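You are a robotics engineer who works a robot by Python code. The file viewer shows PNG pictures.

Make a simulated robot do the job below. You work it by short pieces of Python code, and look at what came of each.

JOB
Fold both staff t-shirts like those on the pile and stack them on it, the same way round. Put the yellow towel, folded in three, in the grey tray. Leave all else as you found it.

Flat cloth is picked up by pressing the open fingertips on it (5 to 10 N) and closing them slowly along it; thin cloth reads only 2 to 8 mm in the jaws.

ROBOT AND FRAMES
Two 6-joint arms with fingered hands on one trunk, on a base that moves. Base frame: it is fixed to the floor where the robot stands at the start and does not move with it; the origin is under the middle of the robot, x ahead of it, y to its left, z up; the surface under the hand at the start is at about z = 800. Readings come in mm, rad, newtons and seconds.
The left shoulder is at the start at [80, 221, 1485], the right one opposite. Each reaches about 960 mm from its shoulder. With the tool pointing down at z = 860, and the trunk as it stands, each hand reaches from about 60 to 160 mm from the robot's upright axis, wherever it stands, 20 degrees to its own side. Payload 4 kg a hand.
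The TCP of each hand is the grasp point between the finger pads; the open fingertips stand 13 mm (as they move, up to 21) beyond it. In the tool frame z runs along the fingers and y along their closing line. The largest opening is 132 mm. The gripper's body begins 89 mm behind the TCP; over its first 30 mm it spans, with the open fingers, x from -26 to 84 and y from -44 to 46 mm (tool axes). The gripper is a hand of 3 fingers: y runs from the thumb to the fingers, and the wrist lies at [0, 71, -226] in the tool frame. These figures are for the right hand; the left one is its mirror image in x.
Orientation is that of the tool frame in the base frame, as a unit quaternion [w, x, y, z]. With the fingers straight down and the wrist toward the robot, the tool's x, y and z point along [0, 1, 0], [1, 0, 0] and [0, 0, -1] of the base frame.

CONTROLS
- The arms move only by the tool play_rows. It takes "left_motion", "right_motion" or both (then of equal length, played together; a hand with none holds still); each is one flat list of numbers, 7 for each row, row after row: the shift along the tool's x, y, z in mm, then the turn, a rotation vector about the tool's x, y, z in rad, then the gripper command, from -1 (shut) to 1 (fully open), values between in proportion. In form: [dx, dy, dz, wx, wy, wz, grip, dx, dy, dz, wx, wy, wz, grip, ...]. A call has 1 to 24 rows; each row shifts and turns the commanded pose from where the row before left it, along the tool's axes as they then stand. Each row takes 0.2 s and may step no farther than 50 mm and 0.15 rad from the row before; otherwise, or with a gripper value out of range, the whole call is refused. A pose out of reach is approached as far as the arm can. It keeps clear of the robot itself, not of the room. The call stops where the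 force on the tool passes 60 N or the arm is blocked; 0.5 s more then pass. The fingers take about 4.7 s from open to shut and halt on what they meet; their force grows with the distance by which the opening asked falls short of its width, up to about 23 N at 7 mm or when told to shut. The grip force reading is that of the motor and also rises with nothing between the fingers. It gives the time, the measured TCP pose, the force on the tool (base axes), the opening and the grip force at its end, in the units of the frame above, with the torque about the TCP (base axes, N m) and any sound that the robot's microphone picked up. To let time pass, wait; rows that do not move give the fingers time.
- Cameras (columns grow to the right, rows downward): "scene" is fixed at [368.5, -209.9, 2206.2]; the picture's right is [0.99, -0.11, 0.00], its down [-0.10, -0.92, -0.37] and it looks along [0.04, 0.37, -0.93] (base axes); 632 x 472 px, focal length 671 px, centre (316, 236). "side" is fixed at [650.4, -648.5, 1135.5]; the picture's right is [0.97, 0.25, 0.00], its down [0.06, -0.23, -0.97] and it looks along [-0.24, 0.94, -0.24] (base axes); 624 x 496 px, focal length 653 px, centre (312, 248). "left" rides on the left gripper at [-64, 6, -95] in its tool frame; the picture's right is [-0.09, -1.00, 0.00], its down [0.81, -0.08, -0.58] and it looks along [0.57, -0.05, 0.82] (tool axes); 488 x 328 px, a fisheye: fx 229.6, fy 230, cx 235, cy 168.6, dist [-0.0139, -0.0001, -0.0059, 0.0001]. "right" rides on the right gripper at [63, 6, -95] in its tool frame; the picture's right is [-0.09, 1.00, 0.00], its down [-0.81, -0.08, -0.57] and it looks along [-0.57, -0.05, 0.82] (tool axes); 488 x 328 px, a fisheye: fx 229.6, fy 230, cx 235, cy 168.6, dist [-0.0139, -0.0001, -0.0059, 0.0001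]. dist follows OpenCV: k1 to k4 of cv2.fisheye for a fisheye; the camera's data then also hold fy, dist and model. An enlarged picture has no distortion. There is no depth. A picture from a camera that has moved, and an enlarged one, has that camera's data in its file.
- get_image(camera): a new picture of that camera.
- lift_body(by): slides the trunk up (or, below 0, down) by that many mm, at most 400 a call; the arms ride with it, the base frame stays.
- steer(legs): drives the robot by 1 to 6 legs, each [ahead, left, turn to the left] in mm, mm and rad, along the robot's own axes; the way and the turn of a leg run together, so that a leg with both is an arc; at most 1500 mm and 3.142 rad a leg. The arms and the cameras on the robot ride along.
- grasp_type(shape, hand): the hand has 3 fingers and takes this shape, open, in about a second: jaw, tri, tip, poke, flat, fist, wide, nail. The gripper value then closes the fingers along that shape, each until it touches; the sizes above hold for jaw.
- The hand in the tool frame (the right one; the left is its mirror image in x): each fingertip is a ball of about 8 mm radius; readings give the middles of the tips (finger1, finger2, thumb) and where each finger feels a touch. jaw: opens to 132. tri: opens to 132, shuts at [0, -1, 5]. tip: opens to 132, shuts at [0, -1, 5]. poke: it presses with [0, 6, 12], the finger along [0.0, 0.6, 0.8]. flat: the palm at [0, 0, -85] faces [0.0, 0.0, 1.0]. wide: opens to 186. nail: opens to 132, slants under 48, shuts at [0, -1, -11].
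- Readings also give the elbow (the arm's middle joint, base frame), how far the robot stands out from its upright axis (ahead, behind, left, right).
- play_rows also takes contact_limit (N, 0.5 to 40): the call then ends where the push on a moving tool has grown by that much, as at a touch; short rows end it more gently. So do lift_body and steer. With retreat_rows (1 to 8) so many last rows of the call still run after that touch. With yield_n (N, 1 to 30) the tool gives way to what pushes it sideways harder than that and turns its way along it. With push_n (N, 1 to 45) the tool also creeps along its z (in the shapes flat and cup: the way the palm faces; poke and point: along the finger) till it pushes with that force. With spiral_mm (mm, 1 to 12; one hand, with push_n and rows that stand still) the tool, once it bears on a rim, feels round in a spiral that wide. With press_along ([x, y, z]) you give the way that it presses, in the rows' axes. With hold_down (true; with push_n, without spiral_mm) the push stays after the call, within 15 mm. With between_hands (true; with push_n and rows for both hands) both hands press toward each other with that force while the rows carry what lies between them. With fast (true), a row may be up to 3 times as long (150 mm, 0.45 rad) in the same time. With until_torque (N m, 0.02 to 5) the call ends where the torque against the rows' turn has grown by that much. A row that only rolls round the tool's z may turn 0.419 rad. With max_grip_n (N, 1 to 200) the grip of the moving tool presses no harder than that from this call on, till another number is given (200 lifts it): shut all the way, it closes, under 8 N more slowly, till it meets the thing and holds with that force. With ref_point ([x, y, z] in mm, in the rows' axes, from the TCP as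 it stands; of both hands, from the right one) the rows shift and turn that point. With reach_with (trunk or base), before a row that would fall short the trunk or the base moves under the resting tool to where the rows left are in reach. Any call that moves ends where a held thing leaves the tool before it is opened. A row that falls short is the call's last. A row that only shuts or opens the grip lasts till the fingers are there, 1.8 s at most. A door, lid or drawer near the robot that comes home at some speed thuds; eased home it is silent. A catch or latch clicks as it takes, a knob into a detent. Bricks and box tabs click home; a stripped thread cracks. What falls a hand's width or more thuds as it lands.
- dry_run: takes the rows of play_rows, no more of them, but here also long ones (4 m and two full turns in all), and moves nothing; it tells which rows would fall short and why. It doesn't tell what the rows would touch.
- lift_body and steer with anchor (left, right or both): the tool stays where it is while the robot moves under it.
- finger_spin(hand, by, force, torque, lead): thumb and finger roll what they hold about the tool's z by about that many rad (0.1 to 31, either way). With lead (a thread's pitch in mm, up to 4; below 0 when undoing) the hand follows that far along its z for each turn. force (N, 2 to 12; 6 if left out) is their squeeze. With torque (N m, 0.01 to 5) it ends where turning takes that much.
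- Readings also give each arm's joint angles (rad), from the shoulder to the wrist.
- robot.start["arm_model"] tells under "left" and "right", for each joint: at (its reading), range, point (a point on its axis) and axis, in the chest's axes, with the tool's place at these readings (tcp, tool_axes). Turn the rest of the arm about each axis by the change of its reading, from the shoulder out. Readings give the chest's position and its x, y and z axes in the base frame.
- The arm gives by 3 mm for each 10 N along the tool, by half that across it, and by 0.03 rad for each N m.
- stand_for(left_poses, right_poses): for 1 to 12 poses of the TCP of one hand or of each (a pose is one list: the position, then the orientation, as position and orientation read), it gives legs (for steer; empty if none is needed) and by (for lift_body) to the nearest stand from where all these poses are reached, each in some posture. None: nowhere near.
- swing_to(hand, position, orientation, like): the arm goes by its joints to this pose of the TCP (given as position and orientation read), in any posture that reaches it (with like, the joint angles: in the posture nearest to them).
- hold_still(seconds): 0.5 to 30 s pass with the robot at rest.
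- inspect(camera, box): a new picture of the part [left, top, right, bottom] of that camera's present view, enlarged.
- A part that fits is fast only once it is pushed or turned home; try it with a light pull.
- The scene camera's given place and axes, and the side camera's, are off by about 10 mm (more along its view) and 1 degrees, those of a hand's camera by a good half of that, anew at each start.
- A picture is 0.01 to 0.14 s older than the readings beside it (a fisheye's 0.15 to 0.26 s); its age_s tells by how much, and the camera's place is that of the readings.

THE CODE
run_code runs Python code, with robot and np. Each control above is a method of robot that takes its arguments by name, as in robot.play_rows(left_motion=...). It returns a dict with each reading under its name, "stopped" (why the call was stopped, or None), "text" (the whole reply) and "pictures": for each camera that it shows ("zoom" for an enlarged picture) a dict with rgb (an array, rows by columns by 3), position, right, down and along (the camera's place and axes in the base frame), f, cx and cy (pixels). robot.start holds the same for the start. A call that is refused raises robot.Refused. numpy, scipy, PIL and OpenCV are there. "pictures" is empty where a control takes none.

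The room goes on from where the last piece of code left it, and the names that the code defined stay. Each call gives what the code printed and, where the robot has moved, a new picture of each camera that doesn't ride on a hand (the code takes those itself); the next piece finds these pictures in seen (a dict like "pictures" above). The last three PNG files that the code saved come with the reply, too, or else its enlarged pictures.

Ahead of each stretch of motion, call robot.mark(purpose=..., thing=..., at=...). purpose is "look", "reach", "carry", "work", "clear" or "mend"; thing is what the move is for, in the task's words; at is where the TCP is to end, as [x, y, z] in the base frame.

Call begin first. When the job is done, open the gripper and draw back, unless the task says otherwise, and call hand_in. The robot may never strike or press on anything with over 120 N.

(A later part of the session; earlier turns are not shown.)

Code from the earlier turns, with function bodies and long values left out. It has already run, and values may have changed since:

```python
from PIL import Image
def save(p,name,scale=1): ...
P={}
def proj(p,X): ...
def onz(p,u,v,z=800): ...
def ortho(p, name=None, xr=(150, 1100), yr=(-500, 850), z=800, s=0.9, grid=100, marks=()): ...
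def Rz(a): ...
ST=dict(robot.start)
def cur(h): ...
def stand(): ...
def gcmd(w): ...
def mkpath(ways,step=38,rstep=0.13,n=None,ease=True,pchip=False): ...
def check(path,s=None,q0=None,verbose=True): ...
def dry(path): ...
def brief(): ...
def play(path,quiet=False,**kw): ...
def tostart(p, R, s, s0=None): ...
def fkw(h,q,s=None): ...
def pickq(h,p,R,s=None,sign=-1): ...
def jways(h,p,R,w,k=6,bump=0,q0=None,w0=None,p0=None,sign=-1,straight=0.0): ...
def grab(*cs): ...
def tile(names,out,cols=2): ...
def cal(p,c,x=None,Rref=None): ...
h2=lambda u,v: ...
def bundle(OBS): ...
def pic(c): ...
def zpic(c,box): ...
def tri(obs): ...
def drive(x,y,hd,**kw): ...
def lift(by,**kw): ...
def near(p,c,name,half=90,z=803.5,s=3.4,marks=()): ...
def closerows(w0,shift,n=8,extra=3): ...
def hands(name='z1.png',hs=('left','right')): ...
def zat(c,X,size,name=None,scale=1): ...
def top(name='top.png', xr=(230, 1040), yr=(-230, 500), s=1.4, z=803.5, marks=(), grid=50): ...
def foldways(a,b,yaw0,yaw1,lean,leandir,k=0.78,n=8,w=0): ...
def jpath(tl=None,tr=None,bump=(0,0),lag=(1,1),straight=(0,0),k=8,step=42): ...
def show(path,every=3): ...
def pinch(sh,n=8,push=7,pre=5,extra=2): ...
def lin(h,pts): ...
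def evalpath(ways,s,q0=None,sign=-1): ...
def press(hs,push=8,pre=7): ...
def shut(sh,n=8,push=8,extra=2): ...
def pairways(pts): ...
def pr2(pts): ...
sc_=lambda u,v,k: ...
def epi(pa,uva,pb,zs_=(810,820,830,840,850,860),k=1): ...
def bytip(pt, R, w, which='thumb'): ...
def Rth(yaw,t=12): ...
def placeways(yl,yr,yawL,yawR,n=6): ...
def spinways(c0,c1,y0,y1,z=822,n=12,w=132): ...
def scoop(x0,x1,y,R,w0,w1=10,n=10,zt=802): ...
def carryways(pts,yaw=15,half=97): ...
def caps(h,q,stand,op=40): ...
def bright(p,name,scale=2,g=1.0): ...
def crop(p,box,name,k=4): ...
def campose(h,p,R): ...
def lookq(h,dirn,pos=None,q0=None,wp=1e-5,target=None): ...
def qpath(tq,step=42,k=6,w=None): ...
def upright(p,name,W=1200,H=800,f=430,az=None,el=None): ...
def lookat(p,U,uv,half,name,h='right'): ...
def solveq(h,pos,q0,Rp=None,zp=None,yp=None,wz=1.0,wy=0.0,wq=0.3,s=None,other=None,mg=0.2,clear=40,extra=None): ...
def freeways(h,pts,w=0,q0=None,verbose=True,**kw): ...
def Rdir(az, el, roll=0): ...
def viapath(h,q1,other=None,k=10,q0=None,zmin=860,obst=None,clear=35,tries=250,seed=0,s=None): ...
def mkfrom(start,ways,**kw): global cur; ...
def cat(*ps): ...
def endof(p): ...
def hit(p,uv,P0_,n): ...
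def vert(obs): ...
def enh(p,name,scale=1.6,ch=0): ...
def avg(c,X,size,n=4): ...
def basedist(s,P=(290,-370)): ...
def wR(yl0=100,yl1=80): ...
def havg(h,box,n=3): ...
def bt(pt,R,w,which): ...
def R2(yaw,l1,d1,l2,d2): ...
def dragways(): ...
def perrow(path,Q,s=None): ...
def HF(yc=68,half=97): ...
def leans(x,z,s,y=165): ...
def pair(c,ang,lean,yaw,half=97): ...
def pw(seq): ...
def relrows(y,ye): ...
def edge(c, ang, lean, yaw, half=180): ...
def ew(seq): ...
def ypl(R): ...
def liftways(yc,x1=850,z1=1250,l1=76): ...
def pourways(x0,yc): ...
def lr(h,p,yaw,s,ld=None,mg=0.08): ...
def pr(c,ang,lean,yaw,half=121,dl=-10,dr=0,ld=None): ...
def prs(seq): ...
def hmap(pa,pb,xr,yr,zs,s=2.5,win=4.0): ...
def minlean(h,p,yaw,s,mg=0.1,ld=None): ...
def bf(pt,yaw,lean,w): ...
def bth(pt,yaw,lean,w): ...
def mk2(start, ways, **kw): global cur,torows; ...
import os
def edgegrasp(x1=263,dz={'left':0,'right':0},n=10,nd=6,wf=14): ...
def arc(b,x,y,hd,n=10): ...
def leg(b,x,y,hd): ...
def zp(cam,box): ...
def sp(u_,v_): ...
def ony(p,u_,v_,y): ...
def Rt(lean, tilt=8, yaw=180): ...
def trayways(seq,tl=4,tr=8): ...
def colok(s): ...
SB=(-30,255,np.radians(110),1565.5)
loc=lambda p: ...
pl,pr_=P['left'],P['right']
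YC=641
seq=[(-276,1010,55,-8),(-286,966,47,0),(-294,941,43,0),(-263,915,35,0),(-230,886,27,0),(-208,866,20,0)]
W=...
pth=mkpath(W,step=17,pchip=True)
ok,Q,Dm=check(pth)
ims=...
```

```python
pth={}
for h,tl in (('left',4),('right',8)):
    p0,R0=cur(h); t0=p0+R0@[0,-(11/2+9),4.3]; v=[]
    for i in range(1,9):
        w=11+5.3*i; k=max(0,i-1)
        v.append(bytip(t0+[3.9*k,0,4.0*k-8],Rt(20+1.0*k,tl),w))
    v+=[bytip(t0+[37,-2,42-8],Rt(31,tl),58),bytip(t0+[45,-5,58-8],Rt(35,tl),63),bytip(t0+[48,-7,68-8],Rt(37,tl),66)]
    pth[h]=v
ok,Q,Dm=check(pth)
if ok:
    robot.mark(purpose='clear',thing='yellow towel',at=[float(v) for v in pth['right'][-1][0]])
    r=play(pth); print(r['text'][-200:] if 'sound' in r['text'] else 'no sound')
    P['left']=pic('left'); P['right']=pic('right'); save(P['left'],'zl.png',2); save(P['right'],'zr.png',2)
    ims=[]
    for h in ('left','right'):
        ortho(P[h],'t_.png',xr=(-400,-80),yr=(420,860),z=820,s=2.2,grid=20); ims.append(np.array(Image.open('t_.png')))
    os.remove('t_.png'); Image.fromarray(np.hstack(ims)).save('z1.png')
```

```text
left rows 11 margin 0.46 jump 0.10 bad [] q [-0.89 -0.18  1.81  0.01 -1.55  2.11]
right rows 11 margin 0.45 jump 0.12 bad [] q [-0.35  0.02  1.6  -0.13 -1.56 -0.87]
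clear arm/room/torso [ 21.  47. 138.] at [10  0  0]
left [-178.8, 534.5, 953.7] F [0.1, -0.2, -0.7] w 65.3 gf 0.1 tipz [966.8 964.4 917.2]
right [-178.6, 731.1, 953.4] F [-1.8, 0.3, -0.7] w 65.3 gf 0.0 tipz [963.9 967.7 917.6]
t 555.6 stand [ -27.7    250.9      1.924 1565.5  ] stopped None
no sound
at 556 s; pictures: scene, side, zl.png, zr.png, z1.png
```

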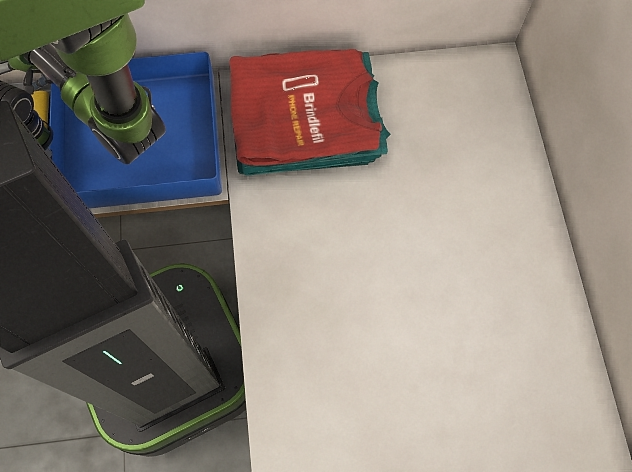

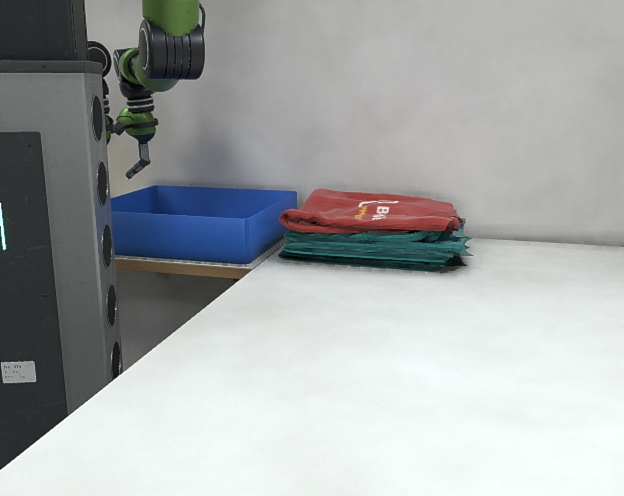

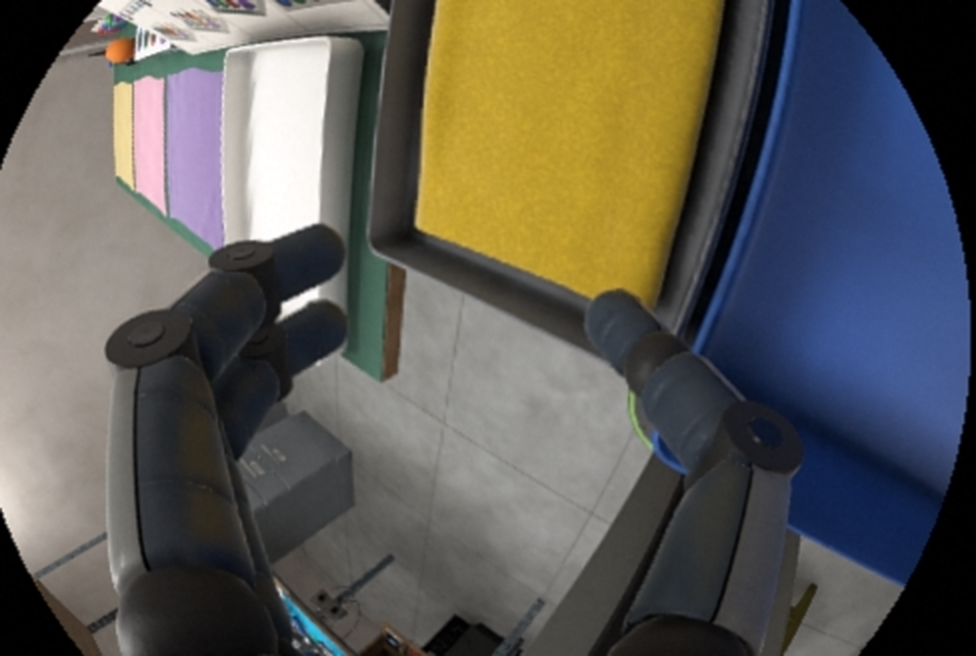

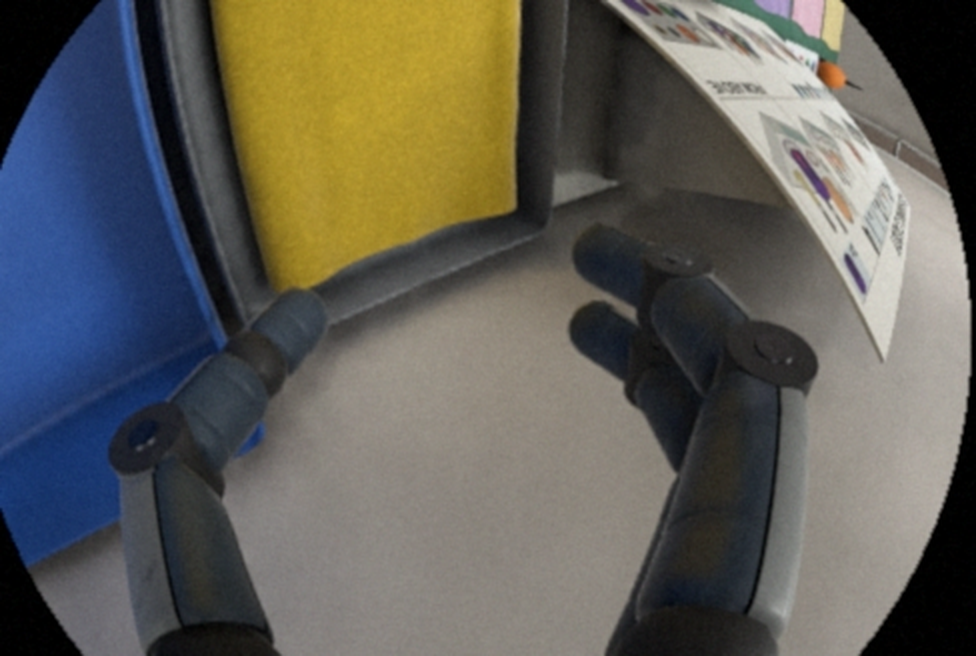

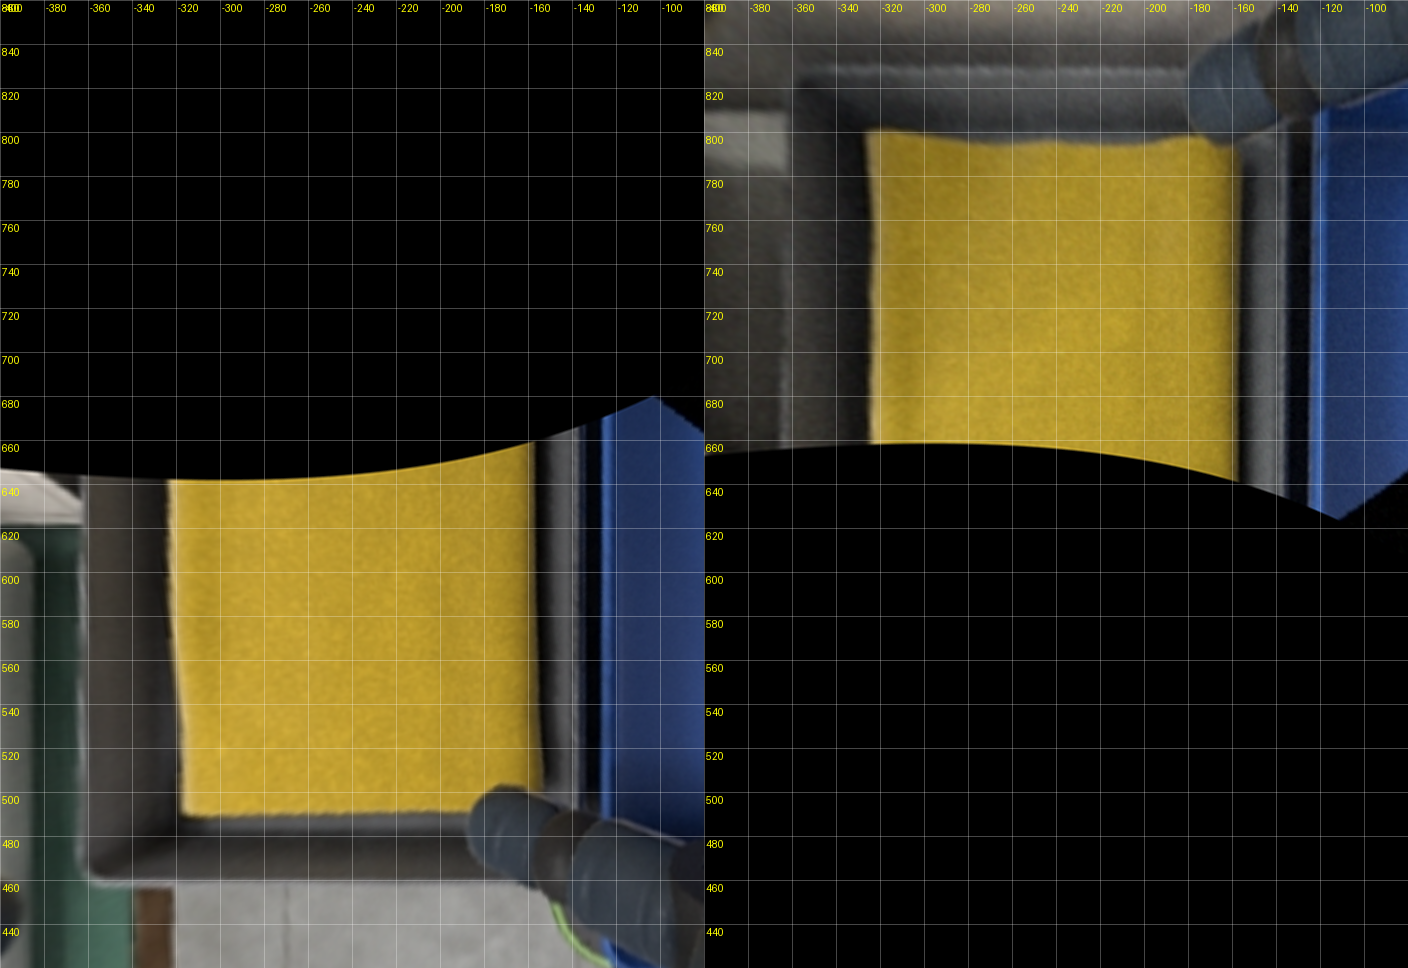

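```python
b=stand(); hd=np.degrees(b[2])
c0_=(cur('left')[0]+cur('right')[0])/2; c1_=Rz(b[2])@np.array([300,0,1065.])+[b[0],b[1],0]
W={'left':[],'right':[]}
for t,tz,ta,l,w,hf_ in ((0.2,0.5,0.1,47,84,101),(0.6,0.9,0.55,56,110,112),(1,1,1,60,132,128)):
    c=c0_+(c1_-c0_)*t; c[2]=c0_[2]+(c1_[2]-c0_[2])*tz; an=np.radians(180+(hd-180)*ta); n=np.array([-np.sin(an),np.cos(an),0])
    for h,sg in (('left',1),('right',-1)):
        W[h].append((c+sg*hf_*n,Rt(l,(4 if h=='left' else 8)*(1-ta),np.degrees(an)),w))
pth=mkpath(W,step=30,rstep=0.11); ok,Q,Dm=check(pth); print(perrow(pth,Q))
print(min((p_+R_@[0,-(w_/2+9),4.3])[2] for h in pth for p_,R_,w_ in pth[h]))
if ok and Dm[0]>15 and Dm[1]>25:
    robot.mark(purpose='clear',thing='yellow towel',at=[float(v) for v in pth['right'][-1][0]])
    play(pth)
    P['left']=pic('left'); save(P['left'],'zl.png',2)
    uv=proj(P['left'],np.array([-245,495,815.])); print(uv,P['left']['position'])
    z5=havg('left',[max(0,uv[0]-75),max(0,uv[1]-90),min(488,uv[0]+75),min(328,uv[1]+90)],4); save(z5,'z1.png',2)
```

```text
left rows 14 margin 0.19 jump 0.14 bad [] q [-0.98 -0.76  2.36 -0.29 -1.4   1.  ]
right rows 14 margin 0.21 jump 0.27 bad [] q [-0.98 -0.76  2.36 -0.29 -1.4   1.  ]
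clear arm/room/torso [ 22.  59. 104.] at [0 0 7]
[22, 25, 28, 31, 35, 39, 45, 50, 56, 61, 66, 73, 81, 85]
935.4866177589595
left [-250.6, 487.4, 1065.8] F [0.4, -0.7, 0.0] w 131.6 gf 0.1 tipz [1118.8 1119.7  990.7]
right [-10.6, 576.8, 1065.1] F [1.7, 2.0, -1.8] w 132.0 gf 0.0 tipz [1118.7 1118.5  989.9]
t 559.6 stand [ -27.7    250.9      1.924 1565.5  ] stopped None
[401.25691008 114.03976478] [-162.77312033  427.93761121 1118.87263074]
at 560 s; pictures: scene, side, zl.png, z1.png
```

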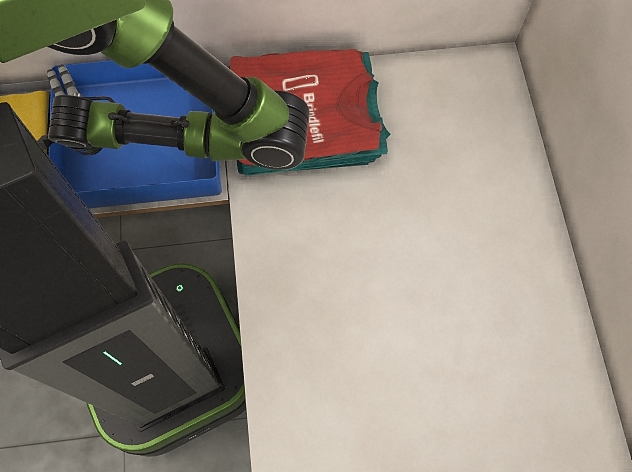

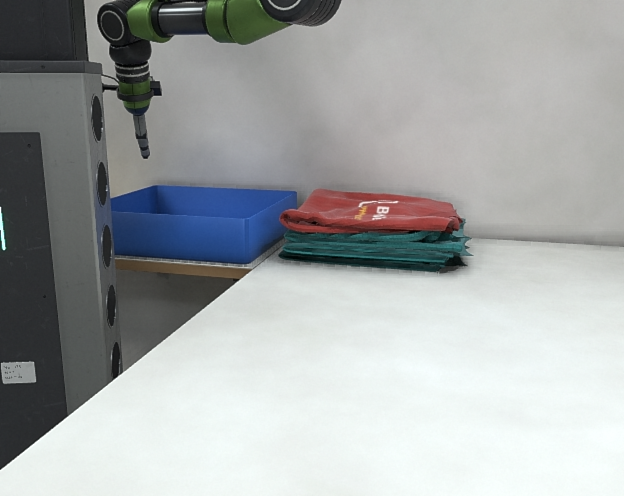

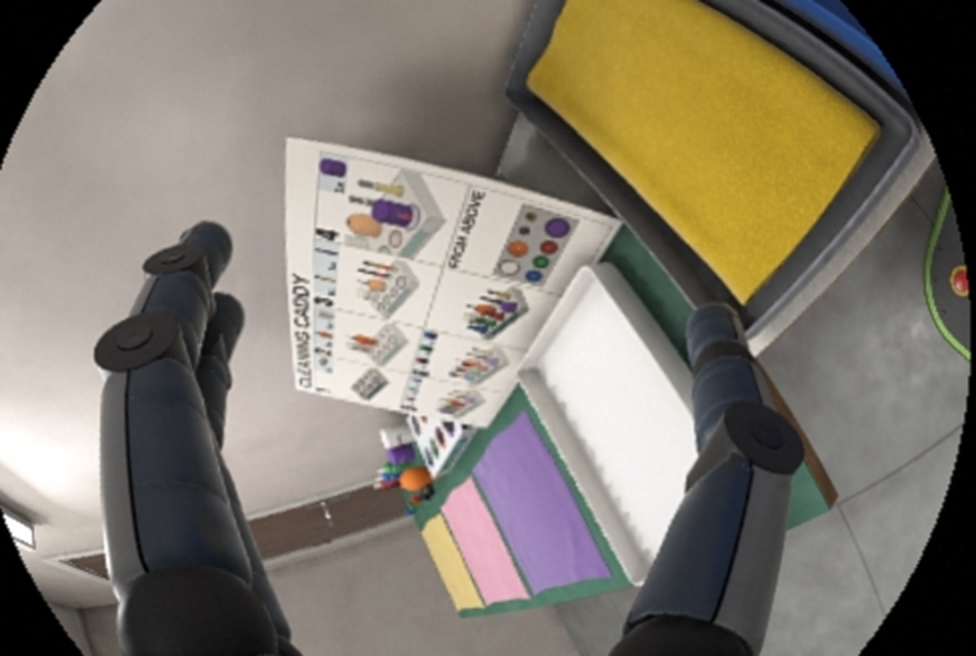

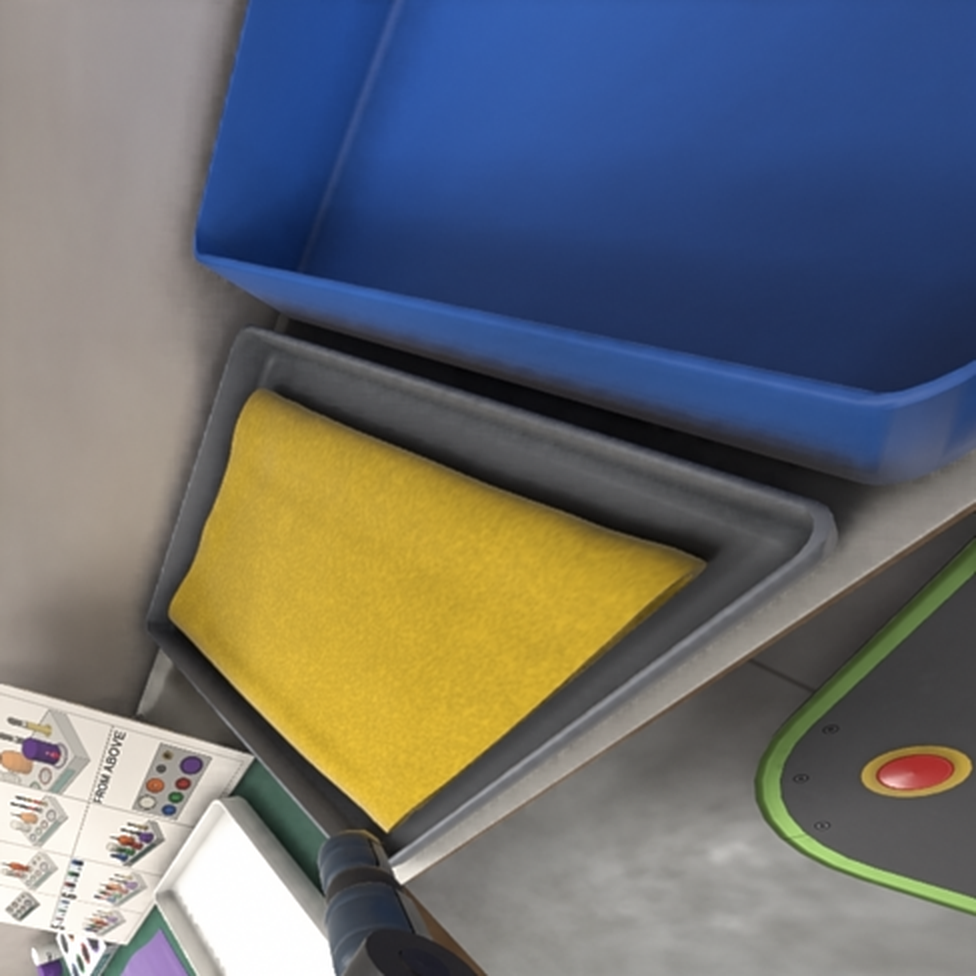

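```python
uv=proj(P['left'],np.array([-245,492,812.]))
z6=havg('left',[uv[0]-45,uv[1]-55,uv[0]+50,uv[1]+50],6)
a_=np.asarray(z6['rgb']); Image.fromarray(np.clip(255*(a_/255)**0.7,0,255).astype(np.uint8)).resize((1100,1100),Image.BICUBIC).save('z1.png')
zat('side',[460,600,860],460,'z2.png',1.6);
print(ST['left_elbow'],ST['right_elbow'])
```

```text
[-407.0, 67.0, 1269.0] [379.0, 351.0, 1271.0]
at 560 s; pictures: z1.png, z2.png
```

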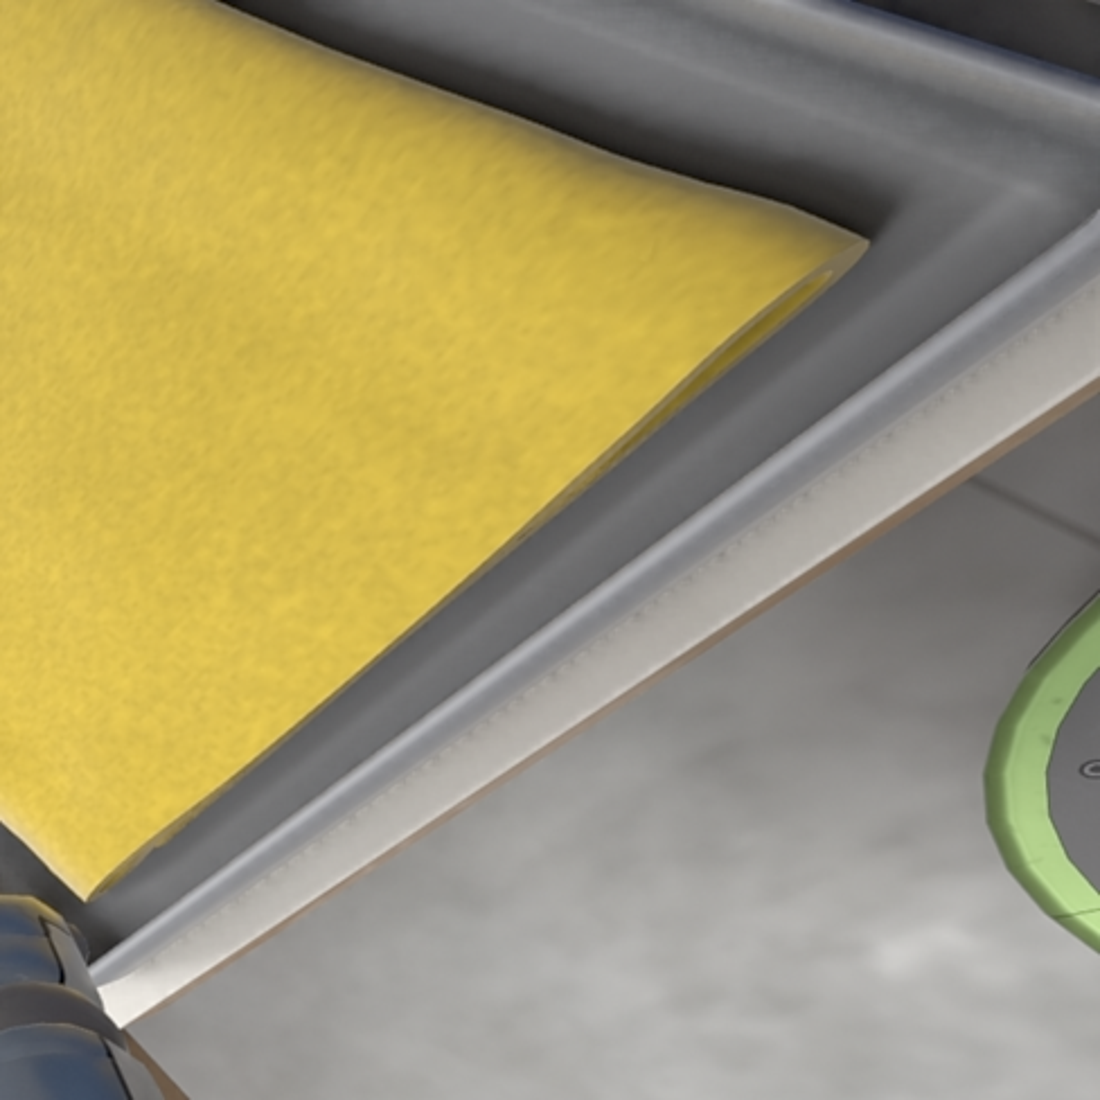

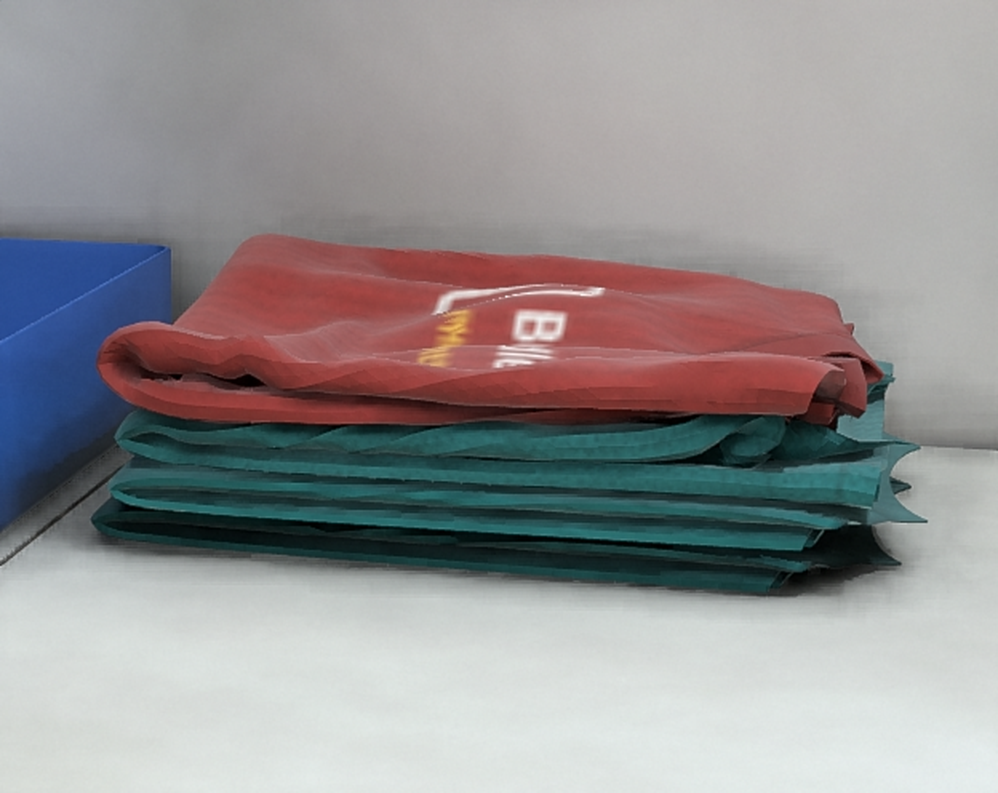

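```python
b=stand(); F=(-70,20,b[2]-0.05,b[3])
okk=all(colok(s) and basedist(s)>70 for s in arc(b,*F[:3])); print(okk,[round(basedist(s)) for s in arc(b,*F[:3],n=4)])
if okk:
    robot.mark(purpose='clear',thing='yellow towel',at=[-40,345,1065])
    drive(*F[:3])
top('top.png',xr=(-270,720),yr=(380,880),s=1.4,z=850,grid=0);
zat('side',[-200,620,850],420,'z2.png',1.5);
P['left']=pic('left'); save(P['left'],'zl.png',2)
```

```text
True [402, 350, 297, 244, 195]
left [-281.4, 264.7, 1065.6] F [0.5, 0.0, -0.1] w 131.7 gf 0.0 tipz [1118.7 1119.6  990.5]
right [-37.0, 341.6, 1065.6] F [2.8, 2.1, -1.8] w 132.0 gf 0.1 tipz [1119.3 1119.1  990.4]
t 561.9 stand [ -71.3    19.2     1.88 1565.5 ] stopped None
at 562 s; pictures: scene, side, top.png, z2.png, zl.png
```

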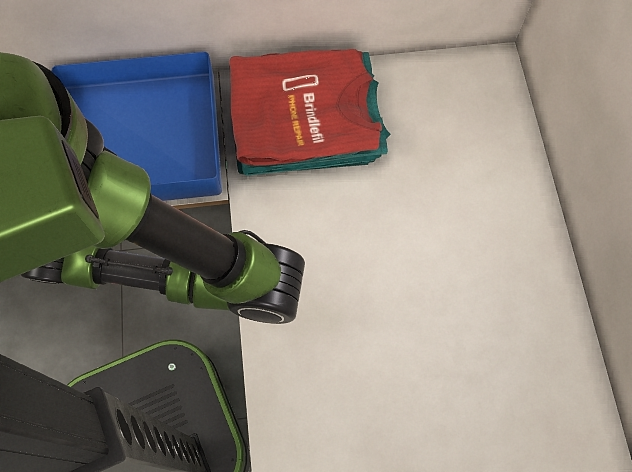

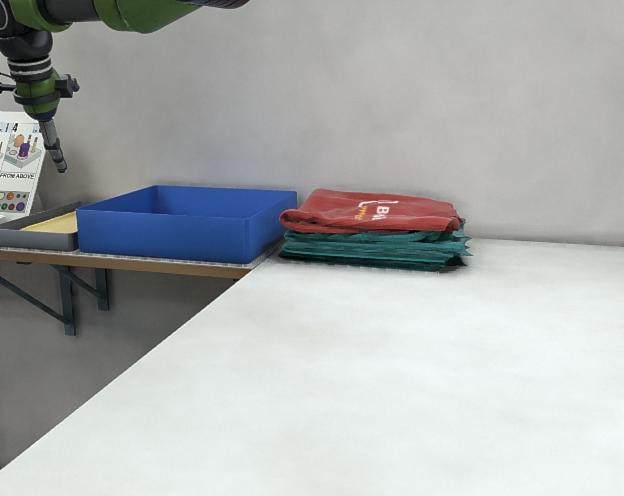

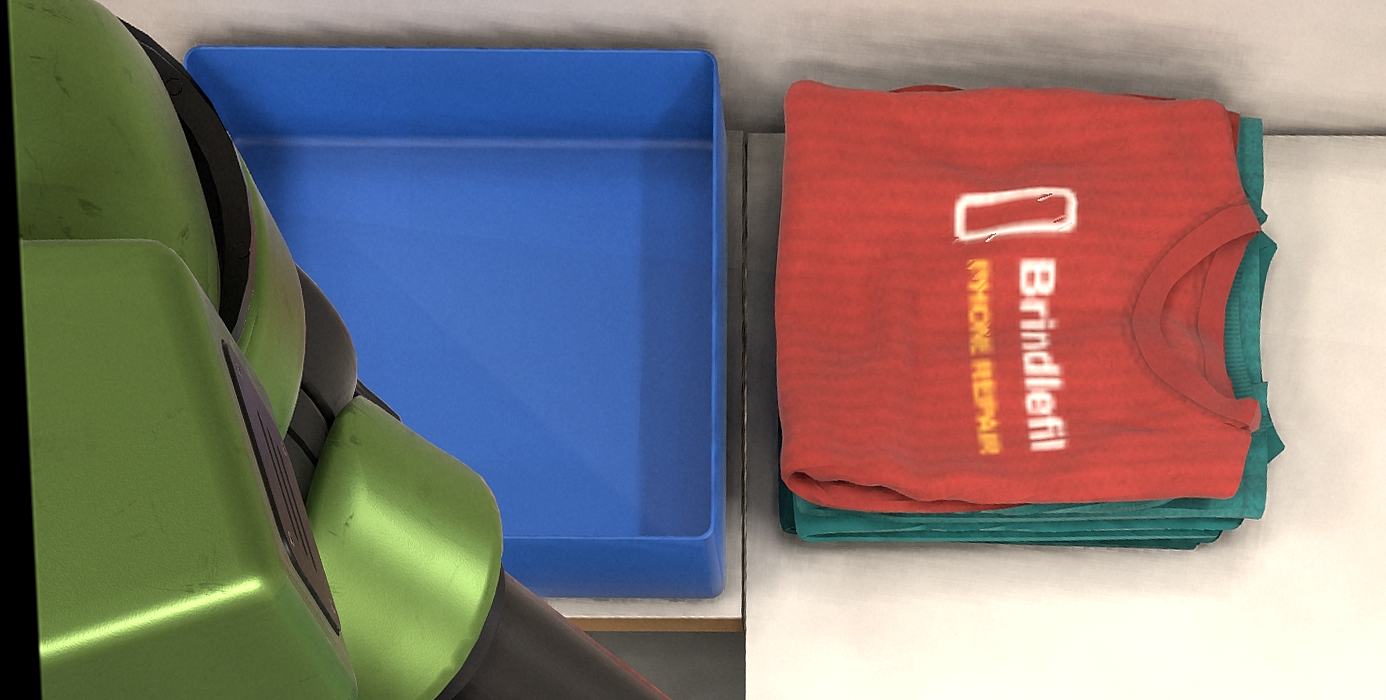

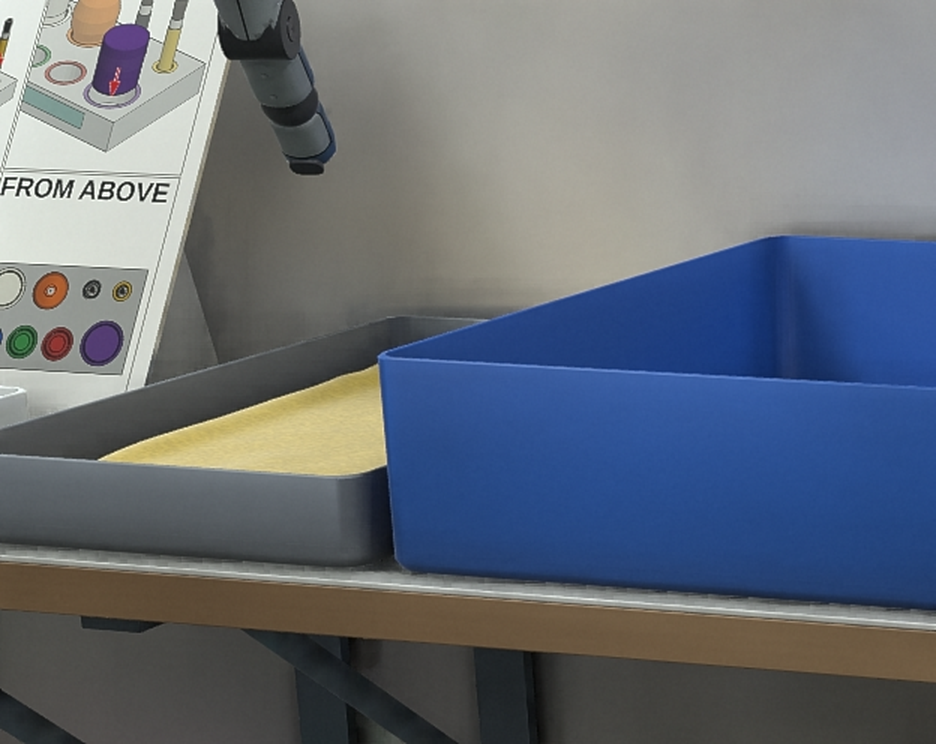

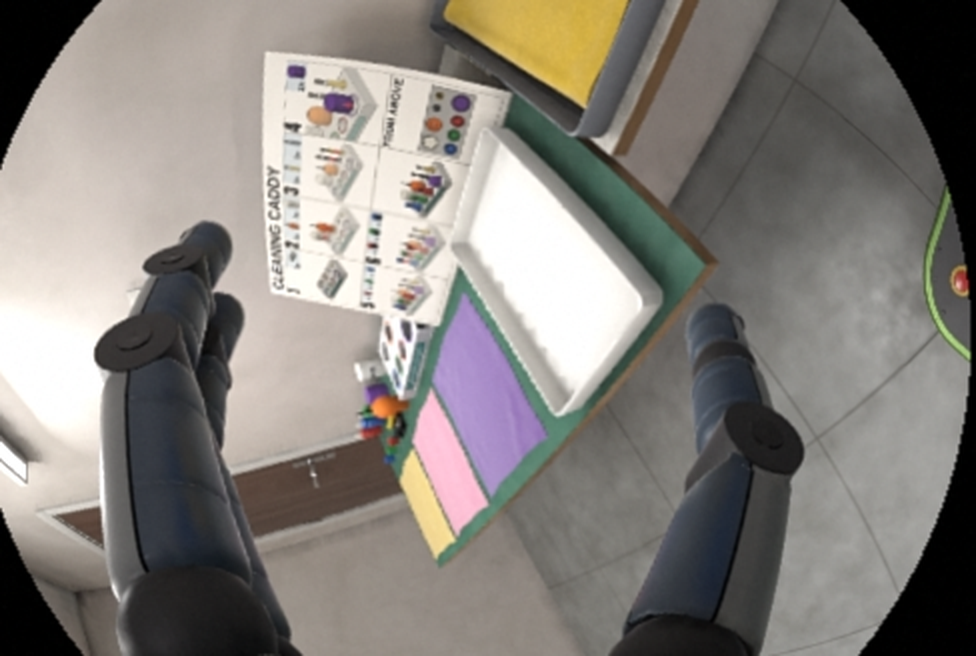

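Request:
hand_in()

```text
Handed in.
```

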